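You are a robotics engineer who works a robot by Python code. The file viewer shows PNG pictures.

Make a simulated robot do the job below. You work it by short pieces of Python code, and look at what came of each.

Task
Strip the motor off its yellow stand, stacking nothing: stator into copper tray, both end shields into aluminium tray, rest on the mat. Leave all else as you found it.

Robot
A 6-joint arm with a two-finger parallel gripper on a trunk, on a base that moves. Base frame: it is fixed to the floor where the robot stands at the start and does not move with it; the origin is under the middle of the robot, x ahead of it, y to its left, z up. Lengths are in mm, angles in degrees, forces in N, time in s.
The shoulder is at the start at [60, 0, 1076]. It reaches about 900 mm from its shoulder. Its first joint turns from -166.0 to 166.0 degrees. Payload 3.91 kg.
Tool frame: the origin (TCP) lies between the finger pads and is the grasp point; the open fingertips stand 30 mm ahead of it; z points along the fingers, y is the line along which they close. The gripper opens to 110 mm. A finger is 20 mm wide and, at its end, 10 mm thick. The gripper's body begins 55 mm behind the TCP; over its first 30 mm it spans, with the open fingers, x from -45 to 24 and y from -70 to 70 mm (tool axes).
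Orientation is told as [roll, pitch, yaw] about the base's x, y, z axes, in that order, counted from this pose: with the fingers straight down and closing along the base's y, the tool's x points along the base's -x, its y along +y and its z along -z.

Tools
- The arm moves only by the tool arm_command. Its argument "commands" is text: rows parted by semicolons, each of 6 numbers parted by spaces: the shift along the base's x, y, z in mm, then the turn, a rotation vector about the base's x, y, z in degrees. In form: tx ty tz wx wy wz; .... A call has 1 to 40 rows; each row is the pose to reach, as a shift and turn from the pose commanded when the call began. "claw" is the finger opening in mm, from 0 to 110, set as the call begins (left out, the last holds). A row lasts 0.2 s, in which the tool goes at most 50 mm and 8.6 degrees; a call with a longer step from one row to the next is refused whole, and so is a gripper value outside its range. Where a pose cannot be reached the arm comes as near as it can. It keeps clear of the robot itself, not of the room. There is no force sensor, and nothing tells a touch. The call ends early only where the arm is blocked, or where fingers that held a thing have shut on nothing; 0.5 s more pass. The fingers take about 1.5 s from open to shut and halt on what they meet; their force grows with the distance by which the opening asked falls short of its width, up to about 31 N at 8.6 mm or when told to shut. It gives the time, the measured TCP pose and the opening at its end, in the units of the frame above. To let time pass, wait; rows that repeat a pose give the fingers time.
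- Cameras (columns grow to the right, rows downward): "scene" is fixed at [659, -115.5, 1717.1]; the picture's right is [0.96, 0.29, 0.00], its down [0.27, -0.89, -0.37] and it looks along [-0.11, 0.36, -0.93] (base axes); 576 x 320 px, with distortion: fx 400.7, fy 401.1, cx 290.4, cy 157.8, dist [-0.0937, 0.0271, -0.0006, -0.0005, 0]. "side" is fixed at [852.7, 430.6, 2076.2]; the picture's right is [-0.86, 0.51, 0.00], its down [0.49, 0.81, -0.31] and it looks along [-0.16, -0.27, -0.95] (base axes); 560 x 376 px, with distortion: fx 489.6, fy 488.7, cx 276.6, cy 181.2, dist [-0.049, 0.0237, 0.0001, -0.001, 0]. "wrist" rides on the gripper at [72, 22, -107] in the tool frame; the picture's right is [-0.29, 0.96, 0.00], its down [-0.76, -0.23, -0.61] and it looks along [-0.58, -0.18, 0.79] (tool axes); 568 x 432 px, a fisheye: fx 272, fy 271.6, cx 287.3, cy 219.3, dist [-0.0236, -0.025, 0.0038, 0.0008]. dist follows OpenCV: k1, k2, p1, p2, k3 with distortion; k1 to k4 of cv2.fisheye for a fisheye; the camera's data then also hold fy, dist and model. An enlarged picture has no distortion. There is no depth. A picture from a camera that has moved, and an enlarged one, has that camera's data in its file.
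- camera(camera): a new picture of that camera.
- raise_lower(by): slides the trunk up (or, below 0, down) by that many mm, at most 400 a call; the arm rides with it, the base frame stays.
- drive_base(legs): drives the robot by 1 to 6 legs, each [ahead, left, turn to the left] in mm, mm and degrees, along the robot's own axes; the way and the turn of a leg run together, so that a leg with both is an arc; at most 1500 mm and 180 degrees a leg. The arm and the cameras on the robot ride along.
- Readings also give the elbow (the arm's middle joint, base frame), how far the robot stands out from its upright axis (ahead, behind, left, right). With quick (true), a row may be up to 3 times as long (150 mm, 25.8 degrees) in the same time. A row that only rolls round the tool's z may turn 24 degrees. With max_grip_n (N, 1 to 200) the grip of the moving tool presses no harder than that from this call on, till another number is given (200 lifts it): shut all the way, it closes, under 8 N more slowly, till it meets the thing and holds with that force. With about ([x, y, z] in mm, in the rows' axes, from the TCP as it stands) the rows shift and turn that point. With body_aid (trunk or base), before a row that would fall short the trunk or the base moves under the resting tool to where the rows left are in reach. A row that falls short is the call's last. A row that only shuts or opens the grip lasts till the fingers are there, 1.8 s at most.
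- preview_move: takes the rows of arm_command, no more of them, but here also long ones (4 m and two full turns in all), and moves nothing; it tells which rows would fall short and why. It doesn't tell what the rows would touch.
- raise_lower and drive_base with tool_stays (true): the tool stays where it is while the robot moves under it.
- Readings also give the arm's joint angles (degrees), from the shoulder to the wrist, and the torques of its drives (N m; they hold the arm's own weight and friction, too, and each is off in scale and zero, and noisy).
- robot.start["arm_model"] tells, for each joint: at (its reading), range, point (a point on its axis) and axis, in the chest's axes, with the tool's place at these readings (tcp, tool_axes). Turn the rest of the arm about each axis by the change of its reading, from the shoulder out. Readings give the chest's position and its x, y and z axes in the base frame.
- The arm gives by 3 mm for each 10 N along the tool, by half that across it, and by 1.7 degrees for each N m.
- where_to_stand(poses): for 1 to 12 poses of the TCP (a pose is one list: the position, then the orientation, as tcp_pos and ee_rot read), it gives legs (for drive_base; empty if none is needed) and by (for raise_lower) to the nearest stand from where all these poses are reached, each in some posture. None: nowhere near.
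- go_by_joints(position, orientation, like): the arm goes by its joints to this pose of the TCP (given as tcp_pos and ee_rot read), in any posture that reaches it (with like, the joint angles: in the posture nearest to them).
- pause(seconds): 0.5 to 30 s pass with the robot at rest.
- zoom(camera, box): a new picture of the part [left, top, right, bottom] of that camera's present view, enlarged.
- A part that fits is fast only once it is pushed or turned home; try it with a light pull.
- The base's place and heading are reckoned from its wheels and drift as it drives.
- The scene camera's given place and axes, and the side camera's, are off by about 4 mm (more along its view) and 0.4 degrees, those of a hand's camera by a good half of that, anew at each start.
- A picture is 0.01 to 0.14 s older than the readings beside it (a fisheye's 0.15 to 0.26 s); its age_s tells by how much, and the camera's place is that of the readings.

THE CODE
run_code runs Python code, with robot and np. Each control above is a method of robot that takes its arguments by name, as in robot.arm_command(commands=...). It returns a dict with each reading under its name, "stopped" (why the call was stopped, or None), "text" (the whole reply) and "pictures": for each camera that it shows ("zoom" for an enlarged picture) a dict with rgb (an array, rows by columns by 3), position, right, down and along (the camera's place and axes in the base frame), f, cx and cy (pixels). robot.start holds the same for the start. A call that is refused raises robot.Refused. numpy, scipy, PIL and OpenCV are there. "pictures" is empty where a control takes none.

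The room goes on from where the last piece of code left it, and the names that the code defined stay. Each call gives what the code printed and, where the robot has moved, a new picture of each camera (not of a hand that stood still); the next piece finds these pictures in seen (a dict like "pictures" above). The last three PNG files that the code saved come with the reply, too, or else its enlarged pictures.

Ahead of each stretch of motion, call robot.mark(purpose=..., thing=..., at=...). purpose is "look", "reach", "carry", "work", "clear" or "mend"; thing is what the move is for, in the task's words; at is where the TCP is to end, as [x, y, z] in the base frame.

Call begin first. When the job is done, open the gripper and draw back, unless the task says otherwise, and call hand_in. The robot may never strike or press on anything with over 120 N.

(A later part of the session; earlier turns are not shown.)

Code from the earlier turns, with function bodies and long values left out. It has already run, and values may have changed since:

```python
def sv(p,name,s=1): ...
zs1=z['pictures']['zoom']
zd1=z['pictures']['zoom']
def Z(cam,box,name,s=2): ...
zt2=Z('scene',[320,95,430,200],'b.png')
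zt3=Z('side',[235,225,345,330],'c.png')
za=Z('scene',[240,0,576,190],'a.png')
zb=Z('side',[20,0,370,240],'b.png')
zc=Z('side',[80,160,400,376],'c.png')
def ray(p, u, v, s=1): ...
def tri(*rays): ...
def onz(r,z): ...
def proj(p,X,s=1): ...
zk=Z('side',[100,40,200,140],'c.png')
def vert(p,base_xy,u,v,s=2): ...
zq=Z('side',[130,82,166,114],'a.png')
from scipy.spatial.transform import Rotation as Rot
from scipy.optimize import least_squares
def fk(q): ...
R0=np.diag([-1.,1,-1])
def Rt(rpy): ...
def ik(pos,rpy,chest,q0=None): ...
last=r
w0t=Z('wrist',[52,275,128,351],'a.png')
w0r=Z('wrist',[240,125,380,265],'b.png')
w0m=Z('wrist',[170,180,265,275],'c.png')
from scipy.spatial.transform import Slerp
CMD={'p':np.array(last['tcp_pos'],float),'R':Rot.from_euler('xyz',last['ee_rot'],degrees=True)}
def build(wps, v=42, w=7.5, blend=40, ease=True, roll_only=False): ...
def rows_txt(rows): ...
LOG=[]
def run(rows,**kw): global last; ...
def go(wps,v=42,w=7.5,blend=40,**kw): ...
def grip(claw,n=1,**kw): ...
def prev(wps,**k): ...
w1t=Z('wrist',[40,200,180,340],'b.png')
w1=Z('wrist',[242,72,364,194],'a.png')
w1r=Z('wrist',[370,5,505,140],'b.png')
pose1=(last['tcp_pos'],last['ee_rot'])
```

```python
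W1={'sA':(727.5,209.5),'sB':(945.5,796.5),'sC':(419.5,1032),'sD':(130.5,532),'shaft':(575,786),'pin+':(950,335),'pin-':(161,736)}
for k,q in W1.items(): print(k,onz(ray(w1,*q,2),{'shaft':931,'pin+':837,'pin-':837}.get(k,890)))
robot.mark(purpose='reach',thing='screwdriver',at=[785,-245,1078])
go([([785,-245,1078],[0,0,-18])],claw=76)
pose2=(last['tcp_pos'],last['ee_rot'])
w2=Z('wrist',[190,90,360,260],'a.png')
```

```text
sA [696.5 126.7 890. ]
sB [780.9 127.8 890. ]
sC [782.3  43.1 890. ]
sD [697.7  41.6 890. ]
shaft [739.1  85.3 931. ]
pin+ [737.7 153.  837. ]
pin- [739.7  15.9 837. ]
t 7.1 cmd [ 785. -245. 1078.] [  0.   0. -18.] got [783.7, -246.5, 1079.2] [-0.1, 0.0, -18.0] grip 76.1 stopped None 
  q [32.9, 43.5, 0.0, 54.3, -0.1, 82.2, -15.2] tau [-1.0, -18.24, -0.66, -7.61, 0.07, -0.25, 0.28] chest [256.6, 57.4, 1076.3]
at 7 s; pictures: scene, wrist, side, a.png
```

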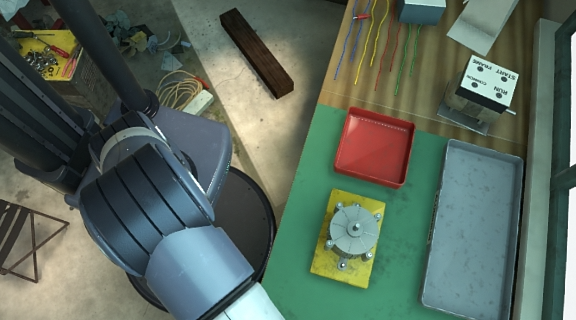

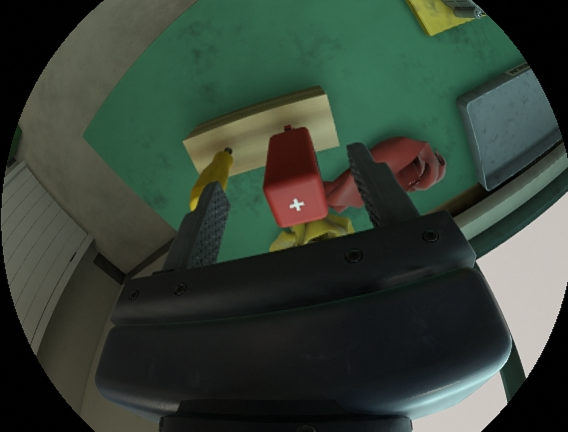

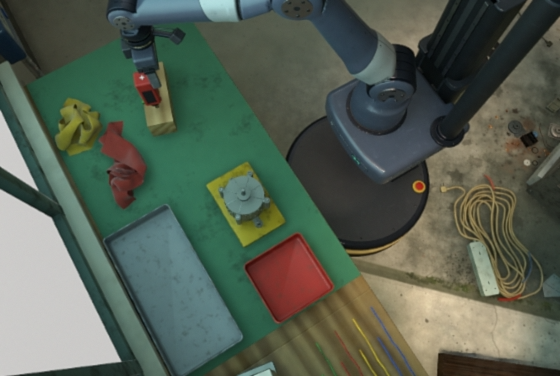

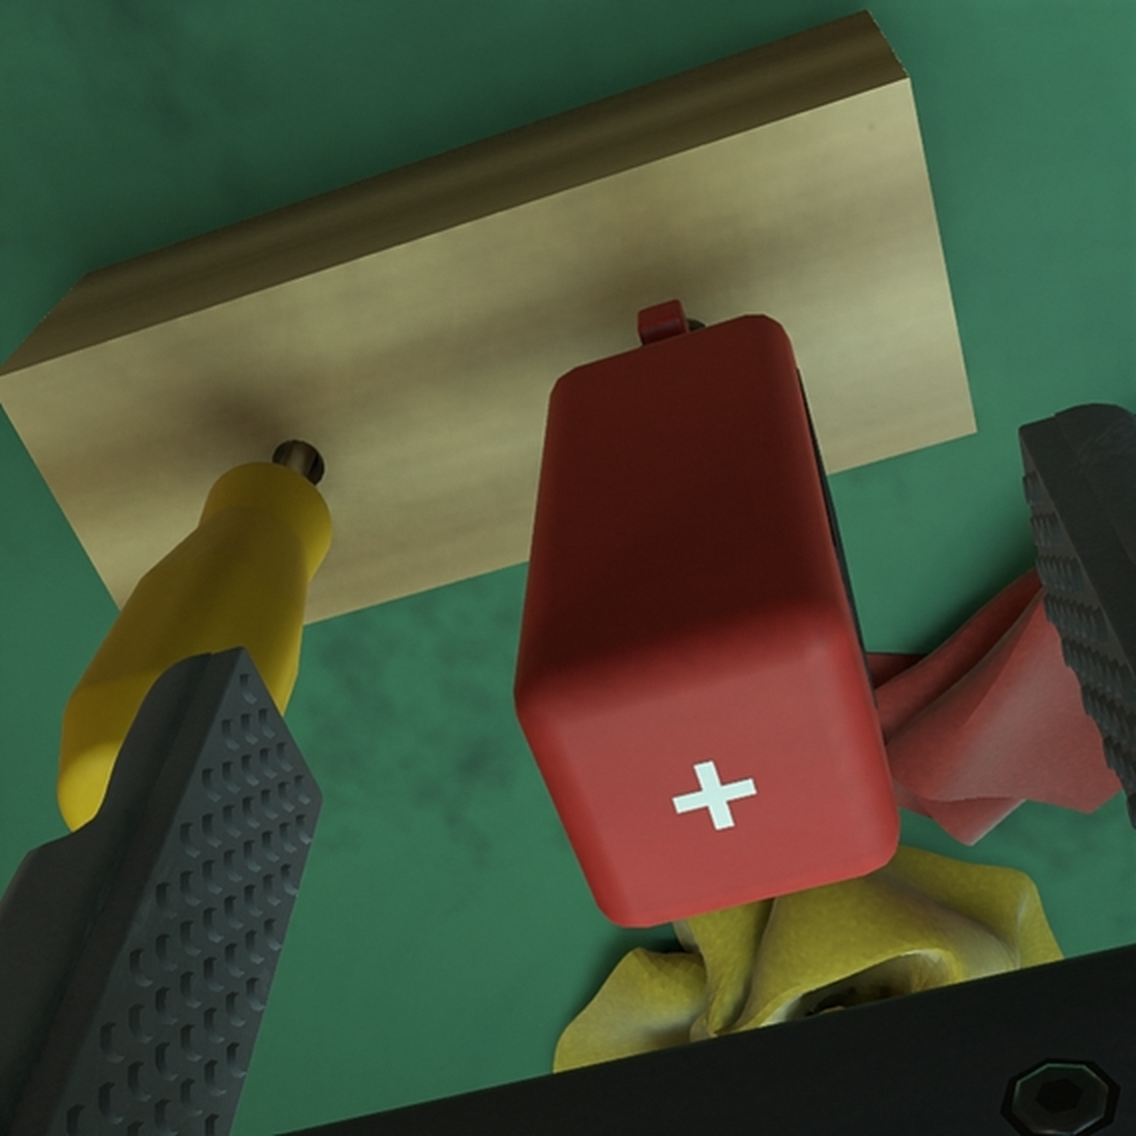

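```python
print('top',tri(ray(w2,714,795,2),ray(w0t,563,741,2)),tri(ray(w2,714,795,2),ray(zk,501,283,2)))
print('blk2',tri(ray(w2,909,77,2),ray(w0t,989,242,2)),'blk2b',tri(ray(w2,866,10,2),ray(w0t,1089,103,2)))
print('yhole',tri(ray(w2,298,463,2),ray(w0t,682,294,2),ray(w1t,808,415,2)))
a=onz(ray(w2,909,77,2),869);b=onz(ray(w2,0,376,2),869);print(np.degrees(np.arctan2(*(a-b)[[1,0]]))-90)
a=onz(ray(w2,754,786,2),1025);b=onz(ray(w2,674,805,2),1025);print(np.degrees(np.arctan2(*(a-b)[[1,0]]))-90)
a=onz(ray(w2,872,873,2),1023);b=onz(ray(w2,650,925,2),1023);print(np.degrees(np.arctan2(*(a-b)[[1,0]]))-90)
a=onz(ray(w2,742,316,2),920);b=onz(ray(w2,577,368,2),920);print(np.degrees(np.arctan2(*(a-b)[[1,0]]))-90,(a+b)/2)
print(last['text'])
w2b=Z('wrist',[268,108,308,148],'a.png',1.5)
w2m=Z('wrist',[420,0,500,50],'b.png',2)
s2=Z('side',[120,40,185,115],'c.png')
```

```text
top (array([ 816.5, -260.2, 1026.4]), [0.2077290079696333, 0.20772900796943713]) (array([ 819.4, -262.9, 1022.9]), [1.5613523481765648, 1.5613523481764242])
blk2 (array([ 797.3, -200.4,  870.4]), [0.01700378866381701, 0.017003788663763217]) blk2b (array([ 796.7, -200.9,  802. ]), [0.08220031428715646, 0.08220031428707017])
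yhole (array([ 788. , -340. ,  872.4]), [0.29129115270668327, 0.4895194442715747, 0.5546105838373541])
-17.719069283170768
-18.66308073924381
-18.022396345962278
-17.310093207465442 [ 797. -255.  920.]
time: 7.1
tcp_pos: [783.7, -246.5, 1079.2]
ee_rot: [-0.1, 0.0, -18.0]
grip_width: 76.1
joint angles: [32.9, 43.5, 0.0, 54.3, -0.1, 82.2, -15.2]
joint torques: [-1.0, -18.24, -0.66, -7.61, 0.07, -0.25, 0.28]
elbow: [507.2, -69.2, 1361.0]
joints allow a turn about the tool's z of: [180.0, -150.0]
trunk travel left (down, up): [-516.0, 74.0]
robot x, y, heading: [256.2, 59.2, -0.4]
stands out: [583.0, 296.0, 296.0, 364.0]
chest position: [256.6, 57.4, 1076.3]
chest axes: [[1.0, -0.0036, -0.0008], [0.0036, 1.0, 0.0003], [0.0008, -0.0003, 1.0]]
at 7 s; pictures: a.png, b.png, c.png
```

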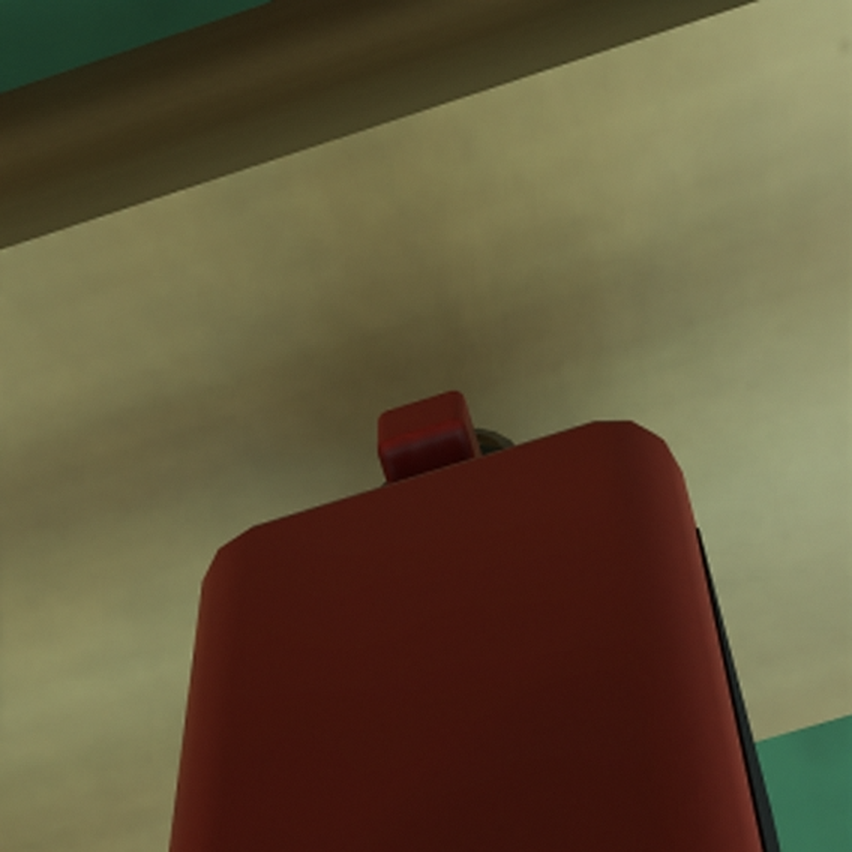

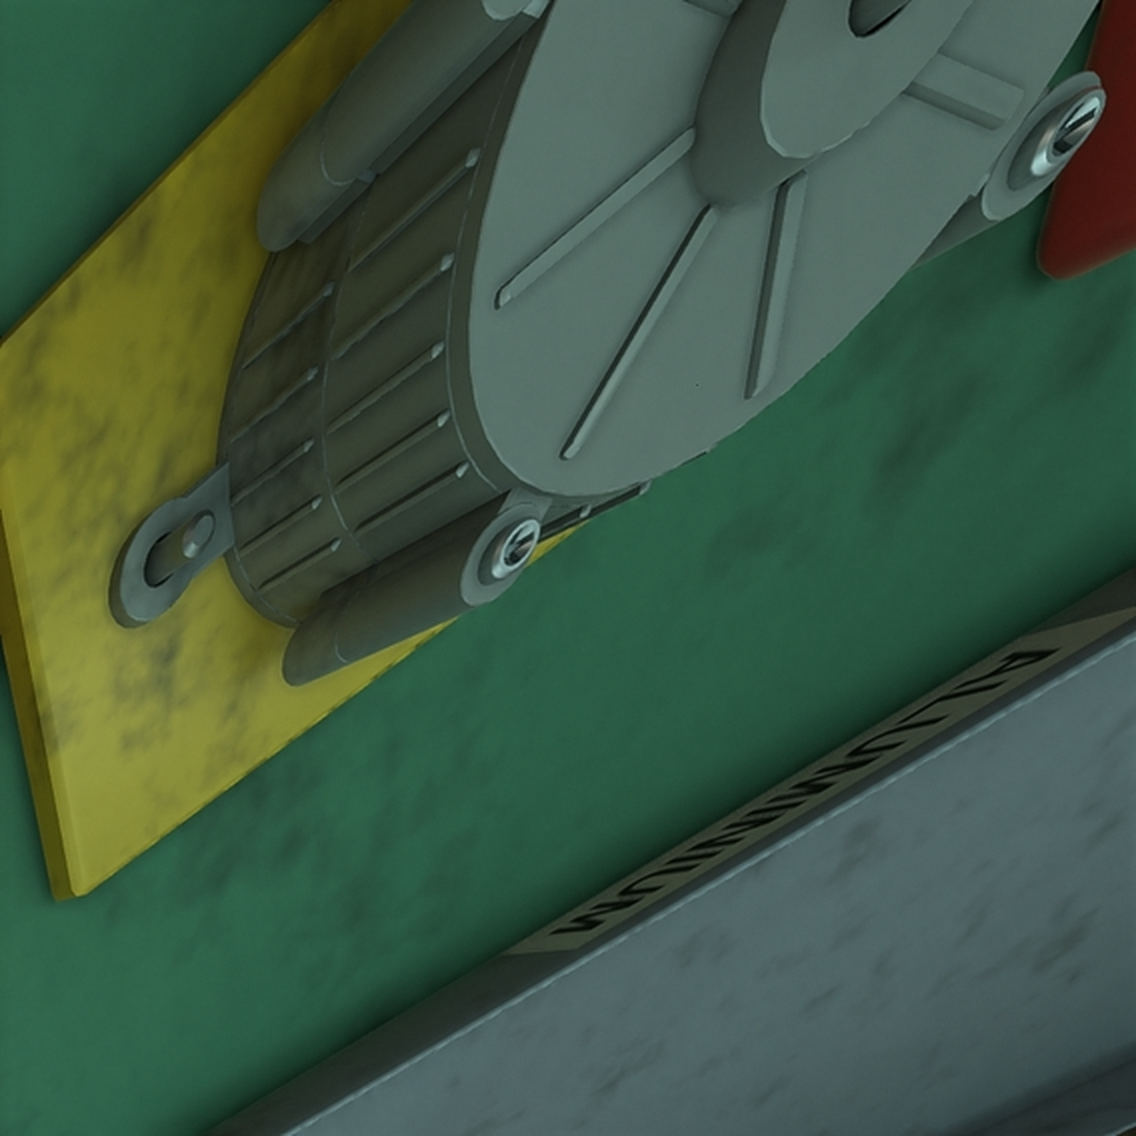

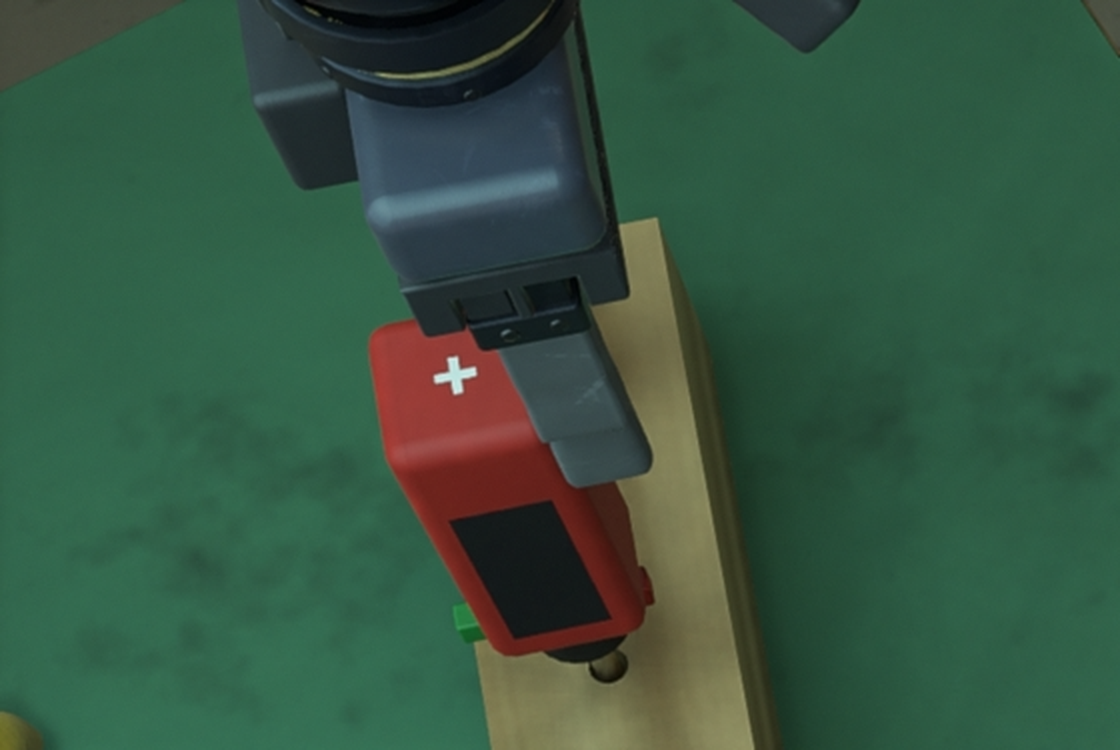

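```python
OBS=[]
def ob(cam,p,name,u,v,s=2): OBS.append((cam,{k:p[k] for k in p if k!='rgb'},name,u,v,s))
for k,(a,b) in {'shaft':((614,247),(523,275)),'sA':((513,134),(712,353)),'sB':((729,197),(483,489)),'sC':((682,412),(351,270)),'sD':((460,346),(578,141)),'pin+':((613,138),(646,529)),'pin-':((535,466),(437,190))}.items():
    ob('scene',zs1,k,*a); ob('side',zd1,k,*b)
for k,q in W1.items(): ob('wrist',w1,k,*q)
ob('wrist',w0m,'pin+',706,585)
ob('wrist',w2m,'sC',521,545); ob('wrist',w2m,'sB',1076,127); ob('wrist',w2m,'pin-',203,529)
ob('scene',zt2,'matc',226,55); ob('side',zt3,'matc',1062,354); ob('wrist',w1r,'matc',549,124)
for k,a,b,c in [('wy',(383,297),(951,548),(796,323)),('wr',(448,314),(890,589),(736,547)),('wg',(515,330),(825,631),(690,722)),('wb',(318,281),(1015,508),(876,24))]:
    ob('scene',za,k,*a); ob('side',zc,k,*b); ob('wrist',w1r,k,*c)
ob('wrist',w2,'rtop',714,795); ob('wrist',w0t,'rtop',563,741); ob('side',zk,'rtop',501,283)
ob('wrist',w0t,'ytop',369,634); ob('wrist',w1t,'ytop',599,672); ob('side',zk,'ytop',491,107)
ob('wrist',w2,'blk2',909,77); ob('wrist',w0t,'blk2',989,242); ob('side',zk,'blk2',733,610)
ob('wrist',w2,'blk2b',866,10); ob('wrist',w0t,'blk2b',1089,103); ob('side',zk,'blk2b',769,685)
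ob('wrist',w2,'blk3',976,432); ob('side',zk,'blk3',543,648)
ob('wrist',w1t,'blk1',660,376); ob('wrist',w0t,'blk1',492,241); ob('side',zk,'blk1',654,165)
ob('wrist',w1t,'blk1b',755,279); ob('wrist',w0t,'blk1b',638,100); ob('wrist',w2,'blk1b',86,274)
ob('wrist',w2,'yhole',298,463); ob('wrist',w0t,'yhole',682,294); ob('wrist',w1t,'yhole',808,415)
ob('wrist',w0t,'rhole',897,295); ob('side',zq,'rhole',773,577)
ob('wrist',w1t,'matc2',213,196); ob('side',zb,'matc2',525,27)
CI={'wrist':0,'scene':1,'side':2}
CAL=np.zeros((3,6))
def corr(p,cam,cal=None):
    c=(CAL if cal is None else cal)[CI[cam]]
    B=np.array([p['right'],p['down'],p['along']]).T
    B2=B@Rot.from_rotvec(np.radians(c[3:])).as_matrix()
    q=dict(p); q['position']=p['position']+B@c[:3]; q['right'],q['down'],q['along']=B2.T
    return q
EXTRA=[]
def BA(verbose=True):
    global CAL,PT
    names=sorted({o[2] for o in OBS})
    X0=np.array([tri(*[ray(o[1],*o[3:]) for o in OBS if o[2]==n])[0] for n in names])
    def f(x,show=False):
        cal=x[:18].reshape(3,6); X=x[18:].reshape(-1,3); res=[]
        for cam,p,n,u,v,s in OBS:
            o,d=ray(corr(p,cam,cal),u,v,s); e=np.cross(X[names.index(n)]-o,d); dist=np.linalg.norm(X[names.index(n)]-o)
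            sg=0.2+dist*0.0006 if cam=='wrist' else 0.4
            res+=list(e/sg)
            if show and np.linalg.norm(e)>0.7: print(cam,n,round(np.linalg.norm(e),2))
        res+=list(cal[0,:3]/2.5)+list(cal[0,3:]/.25)+list((cal[1:,:3]/[4,4,7]).ravel())+list(cal[1:,3:].ravel()/.4)
        for g in EXTRA: res+=list(g(cal))
        return np.array(res)
    s=least_squares(f,np.r_[CAL.ravel(),X0.ravel()],loss='soft_l1')
    f(s.x,verbose); CAL=s.x[:18].reshape(3,6); PT=dict(zip(names,s.x[18:].reshape(-1,3)))
    print(np.round(CAL,2).tolist())
    if verbose:
        for n in names: print(n,PT[n])
BA()
f2a=Z('wrist',[195,170,245,220],'a.png',1.5); f2b=Z('wrist',[330,130,390,190],'b.png',1.5)
```

```text
side pin+ 0.83
wrist pin+ 0.83
side matc 0.9
wrist ytop 0.95
wrist blk1 0.76
wrist blk1 1.19
wrist blk1b 0.78
wrist yhole 0.77
[[-1.16, 0.45, -1.86, -0.13, 0.18, 0.11], [4.2, 1.8, 5.14, -0.11, -0.19, -0.38], [-0.56, 1.48, 5.21, 0.2, 0.15, -0.06]]
blk1 [ 739.6 -378.6  873.8]
blk1b [ 739.7 -379.3  804. ]
blk2 [ 797.7 -200.2  871.1]
blk2b [ 797.2 -200.6  803. ]
blk3 [ 863.7 -221.6  871.3]
matc [576.6 400.1 798.6]
matc2 [ 589.9 -570.7  802.2]
pin+ [737.  152.8 841.6]
pin- [739.   16.5 841.4]
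rhole [ 814.7 -260.3  872. ]
rtop [ 816.4 -260.8 1027.5]
sA [695.6 126.5 894.8]
sB [780.  127.6 893.7]
sC [781.   43.4 894.2]
sD [696.9  42.4 894.3]
shaft [738.5  85.3 934.2]
wb [600.3 482.6 801. ]
wg [765.8 483.3 803.2]
wr [710.4 483.  802. ]
wy [655.9 482.1 802.6]
yhole [ 788.3 -340.1  873.4]
ytop [ 788.4 -343.4  998.5]
at 7 s; pictures: a.png, b.png
```

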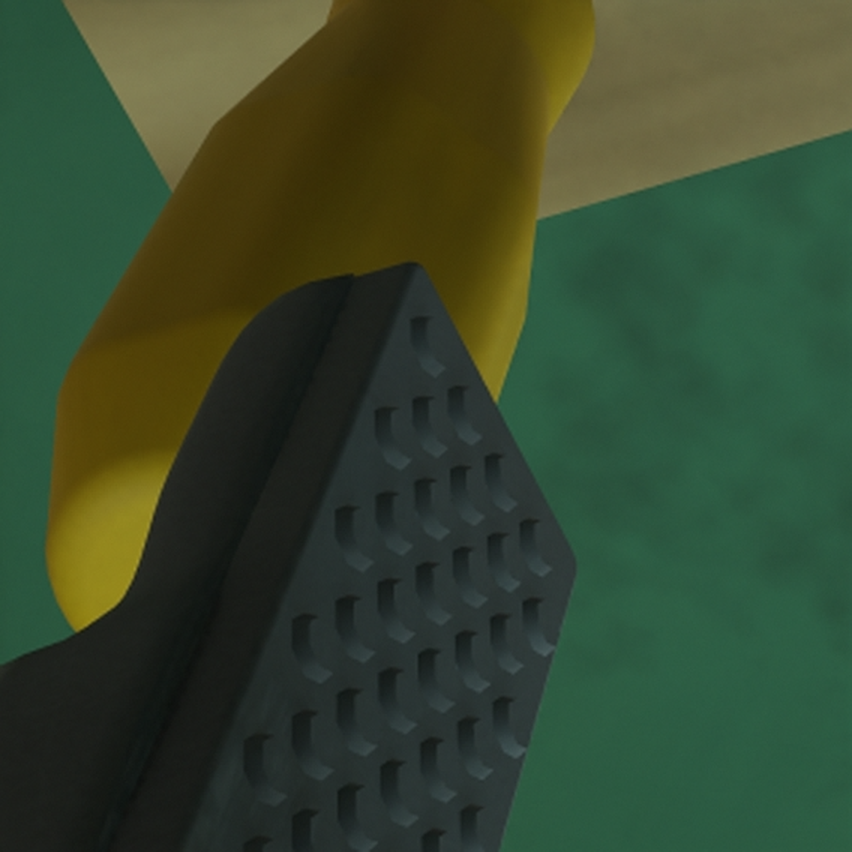

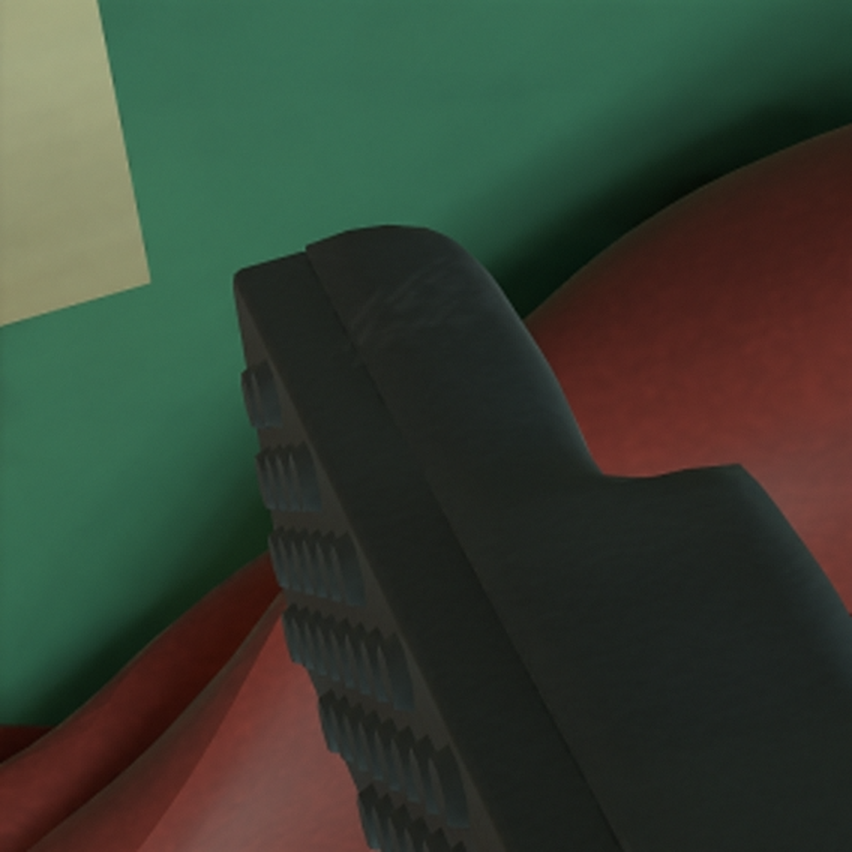

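```python
pose0=([556.8,319.5,1088.3],[-0.1,-0.1,-0.3])
def toolray(p,pose,u,v,s=2,cal=None,cam='wrist'):
    o,d=ray(corr(p,cam,cal),u,v,s); R=Rt(pose[1]); return R.T@(o-np.array(pose[0])),R.T@d
FO=[(f2a,pose2,418,261,1.5,(1,-38.05)),(f2a,pose2,578,568,1.5,(-1,-38.05)),(f2b,pose2,233,272,1.5,(1,38.05)),(w0m,pose0,335,121,2,(1,-55)),(w0m,pose0,499,390,2,(-1,-55)),(w0r,pose0,1077,127,2,(1,55))]
for cal in (np.zeros((3,6)),CAL):
    for p,ps,u,v,s,e in FO: print(e,onz(toolray(p,ps,u,v,s,cal),30))
    print(toolray(p,ps,u,v,s,cal)[0])
```

```text
(1, -38.05) [ 10.1 -38.4  30. ]
(-1, -38.05) [ -8.8 -38.4  30. ]
(1, 38.05) [10.2 37.2 30. ]
(1, -55) [  9.9 -56.9  30. ]
(-1, -55) [ -8.9 -56.7  30. ]
(1, 55) [10.2 52.4 30. ]
[  71.2   20.7 -107.6]
(1, -38.05) [  9.9 -39.6  30. ]
(-1, -38.05) [ -9.3 -39.6  30. ]
(1, 38.05) [10. 37. 30.]
(1, -55) [  9.8 -58.3  30. ]
(-1, -55) [ -9.3 -58.2  30. ]
(1, 55) [10.  52.4 30. ]
[  72.3   19.9 -109.3]
at 7 s; pictures: none, as the robot has not moved
```

```python
np.set_printoptions(precision=3,suppress=True)
Bs=[];Ps=[]
for p,ps in [(robot.start['pictures']['wrist'],(robot.start['tcp_pos'],robot.start['ee_rot'])),(w0m,pose0),(w1,pose1),(w2,pose2)]:
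    R=Rt(ps[1]); B=R.T@np.array([p['right'],p['down'],p['along']]).T; Bs.append(B); Ps.append(R.T@(p['position']-ps[0])); print(Ps[-1],B.T.ravel())
```

```text
[  70.938   21.489 -107.338] [-0.288  0.958 -0.    -0.76  -0.229 -0.608 -0.582 -0.175  0.794]
[  71.223   20.739 -107.561] [-0.289  0.957  0.    -0.761 -0.23  -0.606 -0.58  -0.176  0.795]
[  72.507   22.011 -106.162] [-0.292  0.957  0.    -0.759 -0.231 -0.609 -0.582 -0.178  0.793]
[  71.048   22.047 -106.639] [-0.29   0.957 -0.001 -0.761 -0.23  -0.607 -0.581 -0.175  0.795]
at 7 s; pictures: none, as the robot has not moved
```

```python
np.set_printoptions(precision=1,suppress=True)
U,_,Vt=np.linalg.svd(np.mean(Bs,0)); BM=U@Vt; PM=np.array([71.8,21.7,-106.9])
def tcam(p):
    q=dict(p); q['position']=PM.copy(); q['right'],q['down'],q['along']=BM.T; return q
def tray(p,u,v,s=2,cal=None): return ray(corr(tcam(p),'wrist',cal),u,v,s)
def fing(cal):
    res=[]
    for p,ps,u,v,s,e in FO:
        o,d=tray(p,u,v,s,cal); X=np.array([9.8*e[0],e[1]+0.3*np.sign(e[1]),29.8]); res+=list(np.cross(X-o,d)/0.3)
    return res
EXTRA[:]=[fing]
BA()
for p,ps,u,v,s,e in FO: print(e,onz(tray(p,u,v,s),29.8))
```

```text
side pin+ 0.82
wrist pin+ 0.8
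side matc 0.88
wrist ytop 0.99
wrist blk1 0.75
wrist blk1 1.26
wrist blk1b 0.83
wrist yhole 0.81
[[0.71, 0.7, -2.29, -0.17, 0.24, 0.1], [5.1, 0.93, 4.98, -0.08, -0.15, -0.43], [-0.05, 2.16, 3.18, 0.14, 0.13, -0.09]]
blk1 [ 741. -377.  874.]
blk1b [ 741.2 -377.8  804. ]
blk2 [ 799.1 -198.5  871.4]
blk2b [ 798.7 -198.9  803.2]
blk3 [ 865.2 -219.9  871.6]
matc [577.5 402.1 798.8]
matc2 [ 591.4 -569.1  802.3]
pin+ [738.2 154.7 841.9]
pin- [740.2  18.3 841.6]
rhole [ 816.1 -258.6  872.3]
rtop [ 817.7 -259.2 1027.8]
sA [696.7 128.4 895.1]
sB [781.2 129.5 894.1]
sC [782.2  45.3 894.6]
sD [698.   44.2 894.6]
shaft [739.7  87.1 934.5]
wb [601.2 484.8 801.2]
wg [766.8 485.5 803.5]
wr [711.4 485.2 802.3]
wy [656.8 484.3 802.9]
yhole [ 789.8 -338.6  873.6]
ytop [ 789.8 -341.8  998.8]
(1, -38.05) [  9.6 -38.4  29.8]
(-1, -38.05) [ -9.7 -38.4  29.8]
(1, 38.05) [ 9.8 38.5 29.8]
(1, -55) [  9.6 -55.3  29.8]
(-1, -55) [ -9.5 -55.2  29.8]
(1, 55) [ 9.8 55.2 29.8]
at 7 s; pictures: none, as the robot has not moved
```

```python
robot.mark(purpose='reach',thing='screwdriver',at=[817.5,-258,977])
go([([817.8,-257.6,1070],[0,0,-17.8]),([817.8,-257.6,977],None)],v=30,blend=14)
pre=Z('wrist',[200,60,400,260],'a.png',1.5)
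grip(0)
GR_DRV=(CMD['p'].copy(),CMD['R']); pose3=(last['tcp_pos'],last['ee_rot'])
w3=Z('wrist',[200,60,400,260],'b.png',1.5)
s3=Z('side',[120,50,185,125],'c.png')
```

```text
t 8.7 cmd [ 817.8 -257.6  977. ] [  0.    0.  -17.8] got [817.4, -258.4, 977.4] [-0.1, 0.0, -18.0] grip 76.1 stopped None 
  q [32.1, 54.7, 0.0, 52.4, -0.1, 72.9, -14.4] tau [-0.59, -20.26, -0.72, -7.28, 0.08, -0.24, 0.23] chest [256.8, 57.3, 1076.3]
t 10.1 cmd [ 817.8 -257.6  977. ] [  0.    0.  -17.8] got [817.3, -258.8, 978.1] [-0.2, 0.0, -18.0] grip 42.1 stopped None 
  q [32.0, 54.7, 0.0, 52.4, -0.3, 72.9, -14.2] tau [-1.12, -20.63, -0.72, -7.15, 0.15, 0.03, 0.23] chest [256.8, 57.2, 1076.3]
at 10 s; pictures: scene, wrist, side, a.png, b.png, c.png
```

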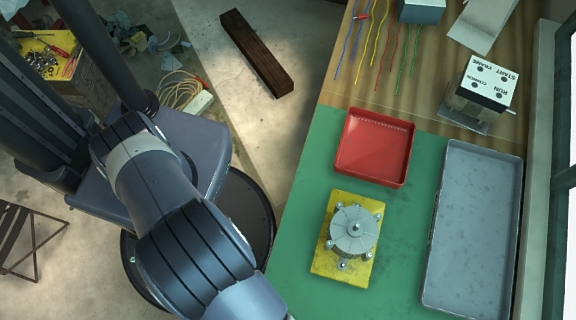

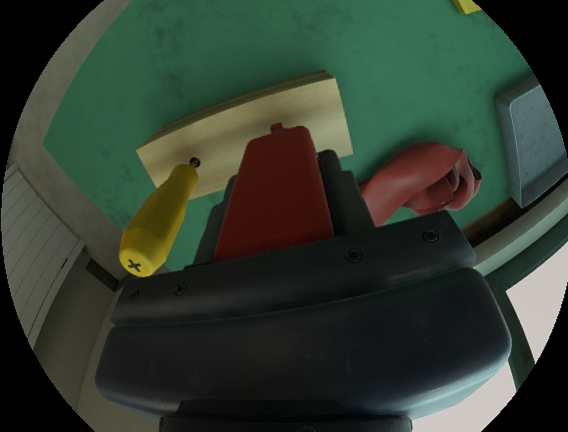

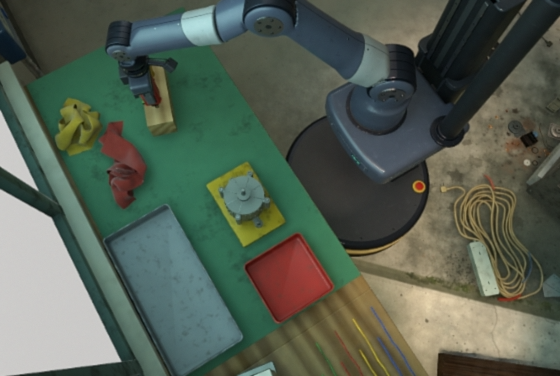

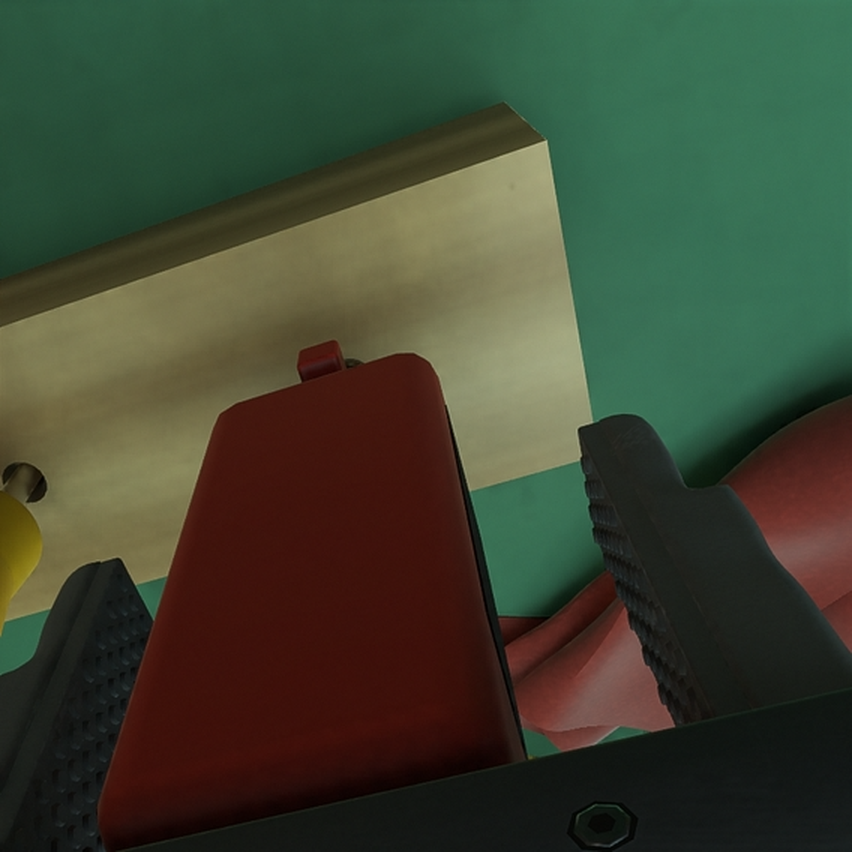

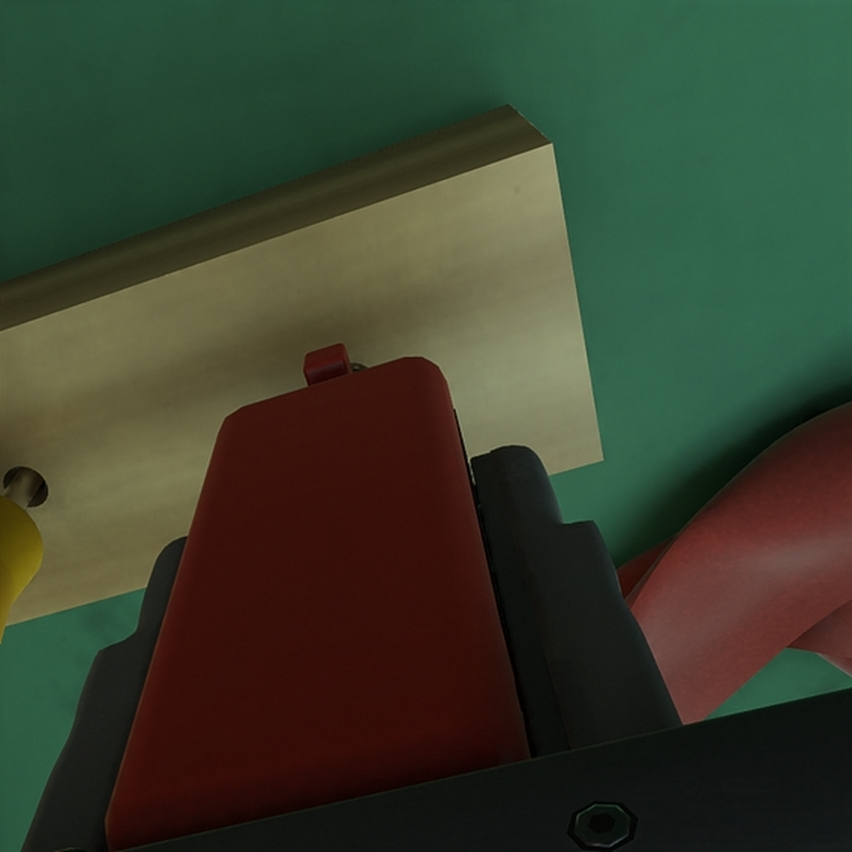

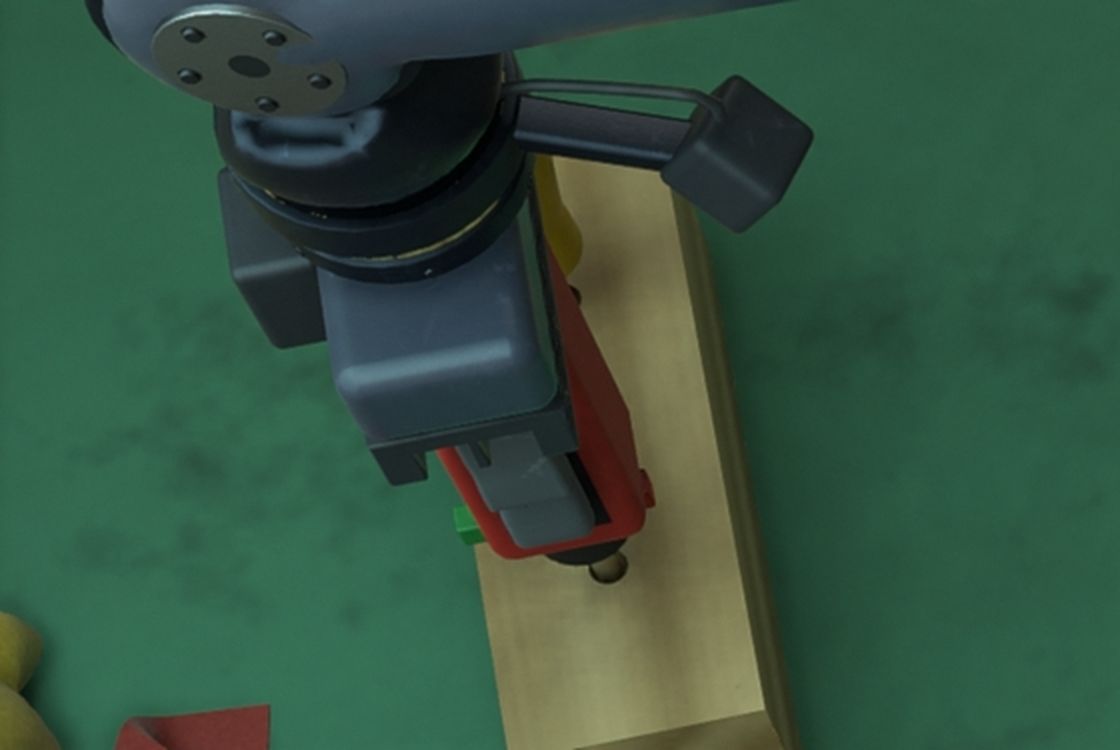

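```python
robot.mark(purpose='carry',thing='screwdriver',at=[817.8,-257.8,1070])
go([([817.7,-257.9,1070],None)],v=28)
pose4=(last['tcp_pos'],last['ee_rot'])
w4=Z('wrist',[255,85,315,145],'a.png',2)
s4=Z('side',[125,60,175,110],'b.png')
w4b=Z('wrist',[150,40,360,250],'c.png',2)
```

```text
t 11.5 cmd [ 817.7 -257.9 1070. ] [  0.    0.  -17.8] got [818.1, -257.9, 1071.1] [-0.3, 0.4, -17.9] grip 42.1 stopped None 
  q [32.0, 50.1, 0.0, 44.3, -0.2, 85.8, -14.2] tau [-1.11, -21.6, -0.69, -8.82, 0.02, -0.17, 0.26] chest [256.9, 57.3, 1076.2]
at 11 s; pictures: scene, wrist, side, a.png, b.png, c.png
```

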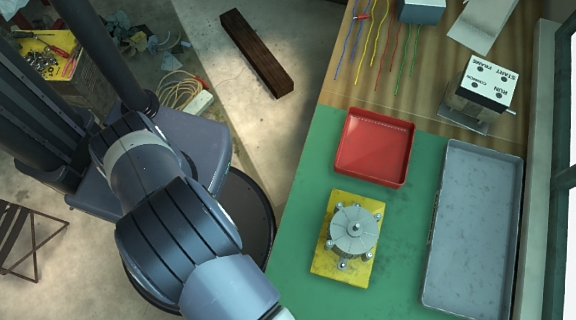

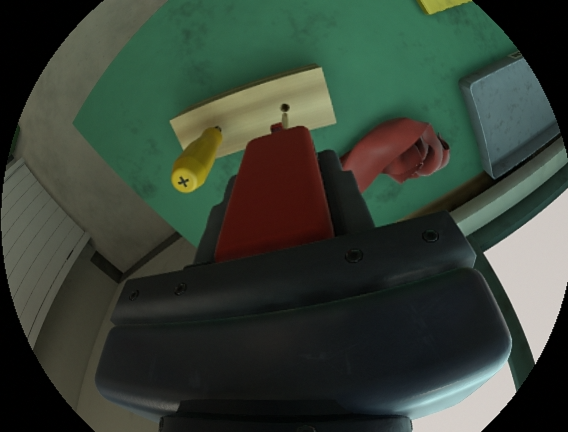

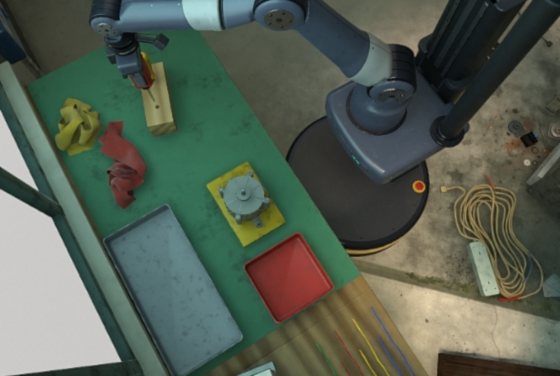

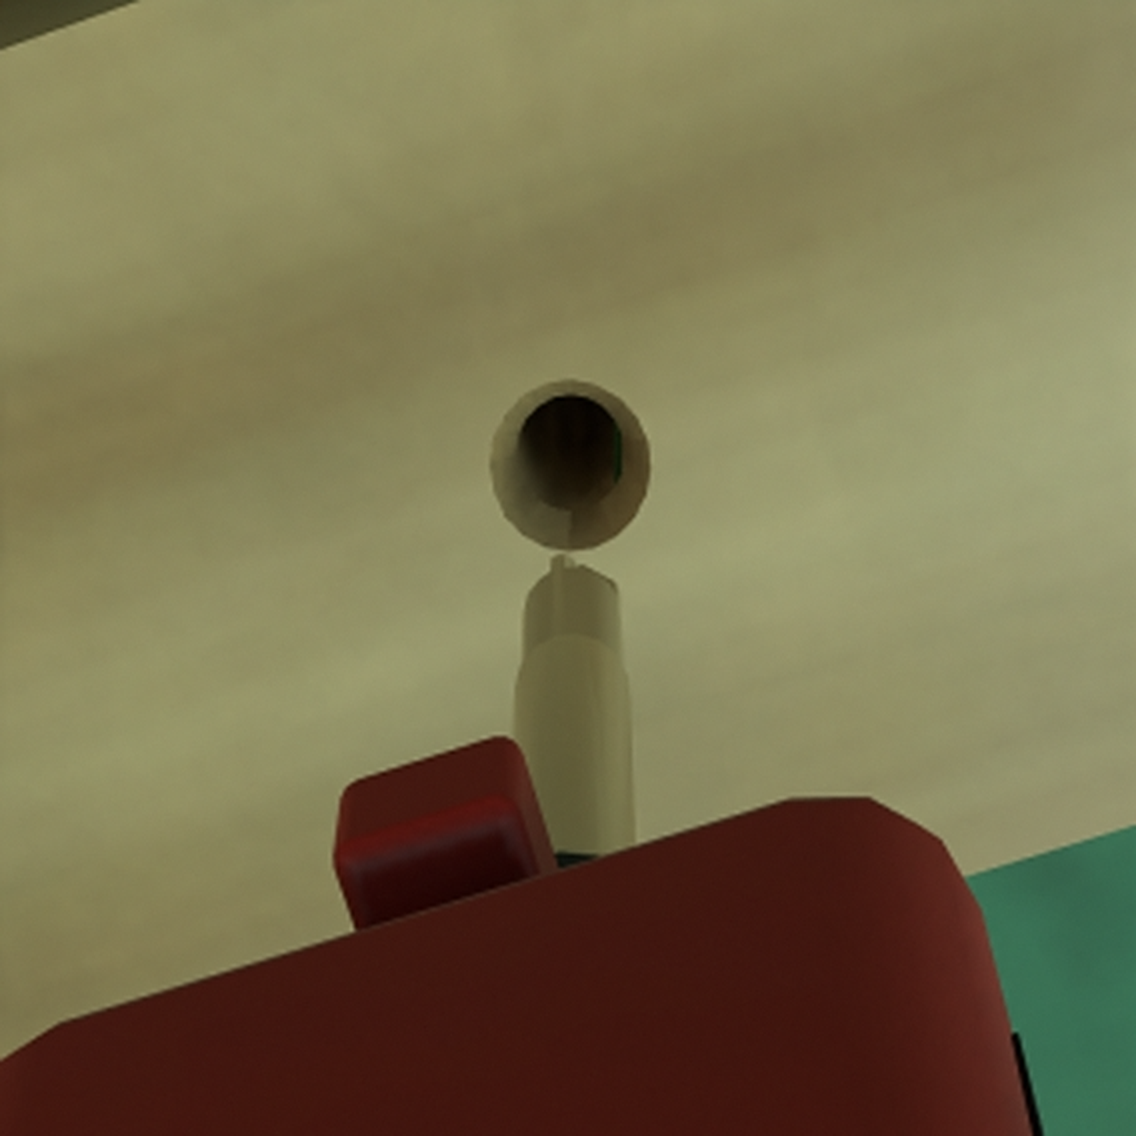

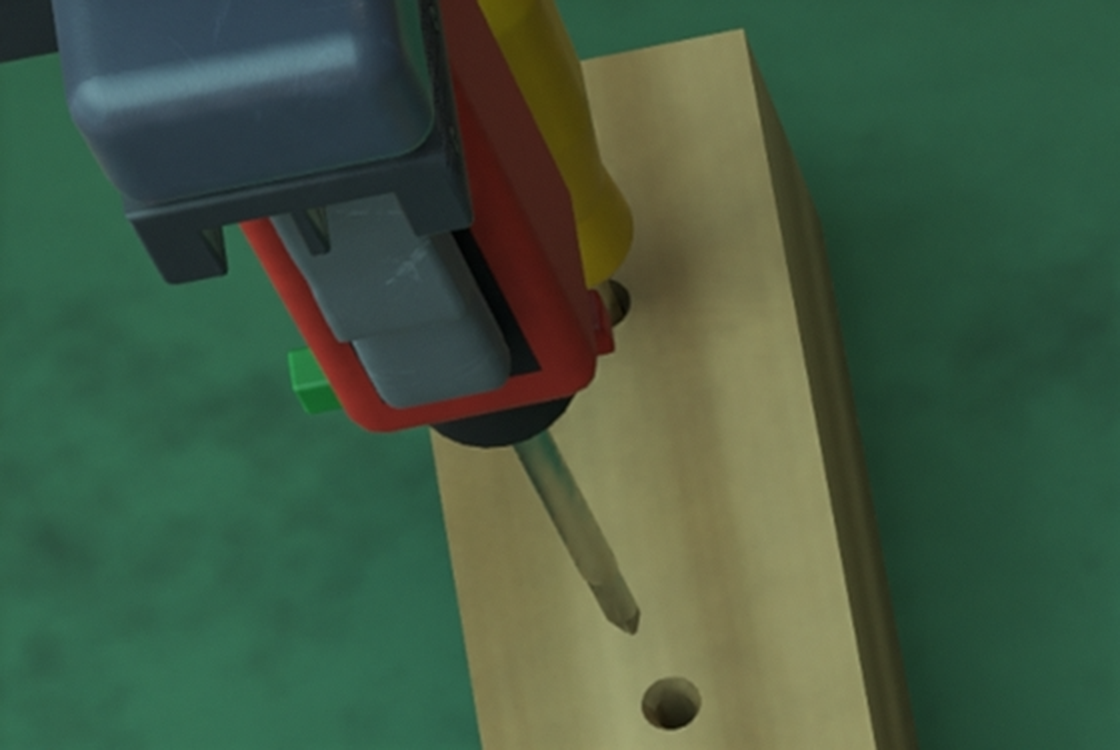

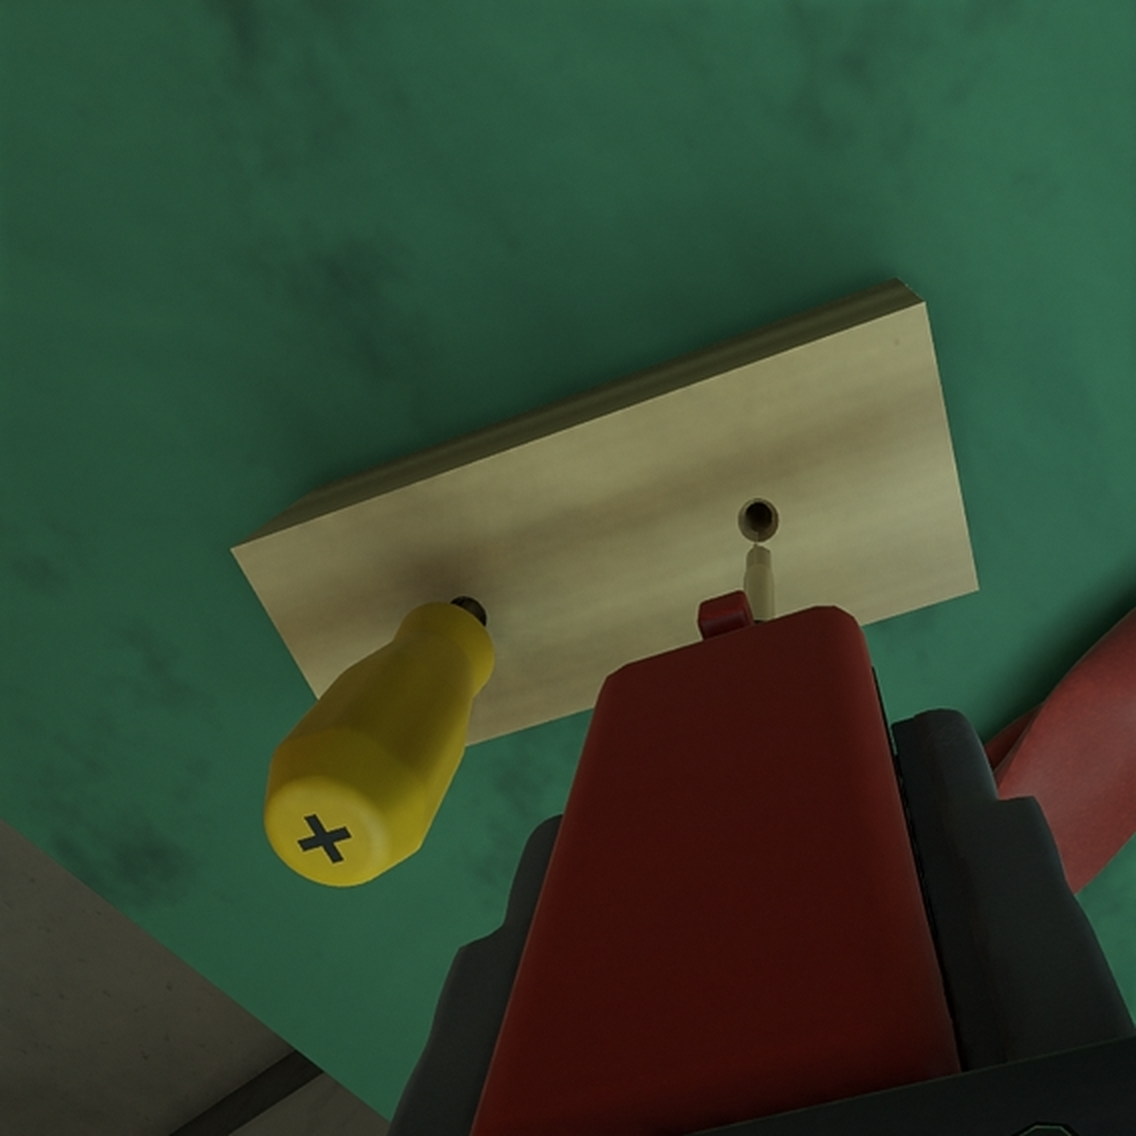

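```python
ob('wrist',w4,'rhole',570,464); ob('side',s4,'rhole',671,703)
ob('wrist',w4b,'blk2',925,302); ob('wrist',w4b,'blk2b',897,278); ob('wrist',w4b,'blk3',978,589); ob('wrist',w4b,'blk1',231,549); ob('wrist',w4b,'ytop',325,838)
ob('wrist',pre,'blk2',547,140,1.5); ob('wrist',pre,'blk2b',504,102,1.5); ob('wrist',pre,'yhole',25,482,1.5)
ob('wrist',w3,'blk2',552,143,1.5); ob('wrist',w3,'blk2b',509,104,1.5); ob('wrist',w3,'blk3',603,459,1.5)
ob('wrist',w4,'tip4',570,561); ob('side',s4,'tip4',633,632)
BA()
def campose(p):
    B=np.array([p['right'],p['down'],p['along']]).T; R=B@BM.T
    return p['position']-R@PM,R
t,R=campose(w4); print(t,Rot.from_matrix(R@R0).as_euler('xyz',degrees=True).round(2).tolist(),R.T@(PT['tip4']-t))
```

```text
side matc 0.8
side wr 0.81
wrist rtop 0.72
wrist ytop 1.31
wrist ytop 1.33
wrist blk3 0.86
wrist blk1 1.02
side blk1 1.07
wrist blk1b 0.78
wrist blk1b 0.86
wrist yhole 0.79
wrist yhole 1.13
wrist rhole 0.88
wrist matc2 0.84
wrist rhole 0.83
wrist blk2 2.29
wrist blk2b 2.49
wrist blk3 2.16
wrist ytop 2.89
wrist blk2 1.63
wrist blk2b 1.41
[[0.43, 0.86, -2.31, -0.12, 0.34, 0.07], [5.24, 1.74, 5.25, -0.02, -0.18, -0.55], [0.49, 3.54, 4.43, 0.21, 0.1, -0.26]]
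blk1 [ 742.7 -378.2  872. ]
blk1b [ 741.7 -377.7  803.2]
blk2 [ 799.8 -198.4  870.2]
blk2b [ 799.3 -198.6  802.3]
blk3 [ 866.1 -219.3  871.5]
matc [576.9 401.6 800.1]
matc2 [ 592.7 -570.6  800.5]
pin+ [738. 155. 842.]
pin- [740.2  18.6 841.8]
rhole [ 817.1 -257.2  872.2]
rtop [ 818.6 -259.5 1026.4]
sA [696.5 128.5 895.2]
sB [780.8 129.9 894.4]
sC [782.1  45.7 894.7]
sD [698.   44.4 894.6]
shaft [739.6  87.3 934.4]
tip4 [ 817.2 -256.3  901.2]
wb [600.4 484.1 802.7]
wg [765.7 485.3 804.8]
wr [710.4 484.9 803.6]
wy [655.9 483.8 804.3]
yhole [ 790.3 -338.2  872.5]
ytop [ 791.2 -340.8  998.1]
[ 819.  -256.4 1070.7] [-0.16, 0.22, -17.86] [  1.1   0.  169.5]
at 11 s; pictures: none, as the robot has not moved
```

```python
for p in (pre,w3,w4,w4b,seen['wrist'],robot.zoom(camera='wrist',box=[255,85,315,145])['pictures']['zoom'],w2,w2m,w2b,f2a,w1,w1t,w1r):
    t,R=campose(p); print(t,Rot.from_matrix(R@R0).as_euler('xyz',degrees=True).round(2).tolist(),p['age_s'])
w4c=Z('wrist',[255,85,315,145],'a.png',2)
print(onz(ray(corr(w4,'wrist'),570,464,2),872),onz(ray(corr(w4b,'wrist'),758,520,2),872))
```

```text
[ 817.7 -258.6  976. ] [-0.08, 0.03, -17.82] 0.193
[ 817.7 -258.2  978.6] [-0.26, 0.07, -18.02] 0.186
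[ 819.  -256.4 1070.7] [-0.16, 0.22, -17.86] 0.163
[ 819.  -256.4 1070.7] [-0.16, 0.22, -17.86] 0.163
[ 819.  -256.4 1070.7] [-0.16, 0.22, -17.86] 0.163
[ 819.  -256.4 1070.7] [-0.16, 0.22, -17.86] 0.163
[ 784.5 -246.3 1078.9] [-0.06, 0.03, -18.0] 0.167
[ 784.5 -246.3 1078.9] [-0.06, 0.03, -18.0] 0.167
[ 784.5 -246.3 1078.9] [-0.06, 0.03, -18.0] 0.167
[ 784.5 -246.3 1078.9] [-0.06, 0.03, -18.0] 0.167
[ 704.7   80.9 1070.5] [0.06, -0.08, -9.12] 0.165
[ 704.7   80.9 1070.5] [0.06, -0.08, -9.12] 0.165
[ 704.7   80.9 1070.5] [0.06, -0.08, -9.12] 0.165
[ 818.  -257.1  872. ] [ 817.9 -257.2  872. ]
at 11 s; pictures: a.png
```

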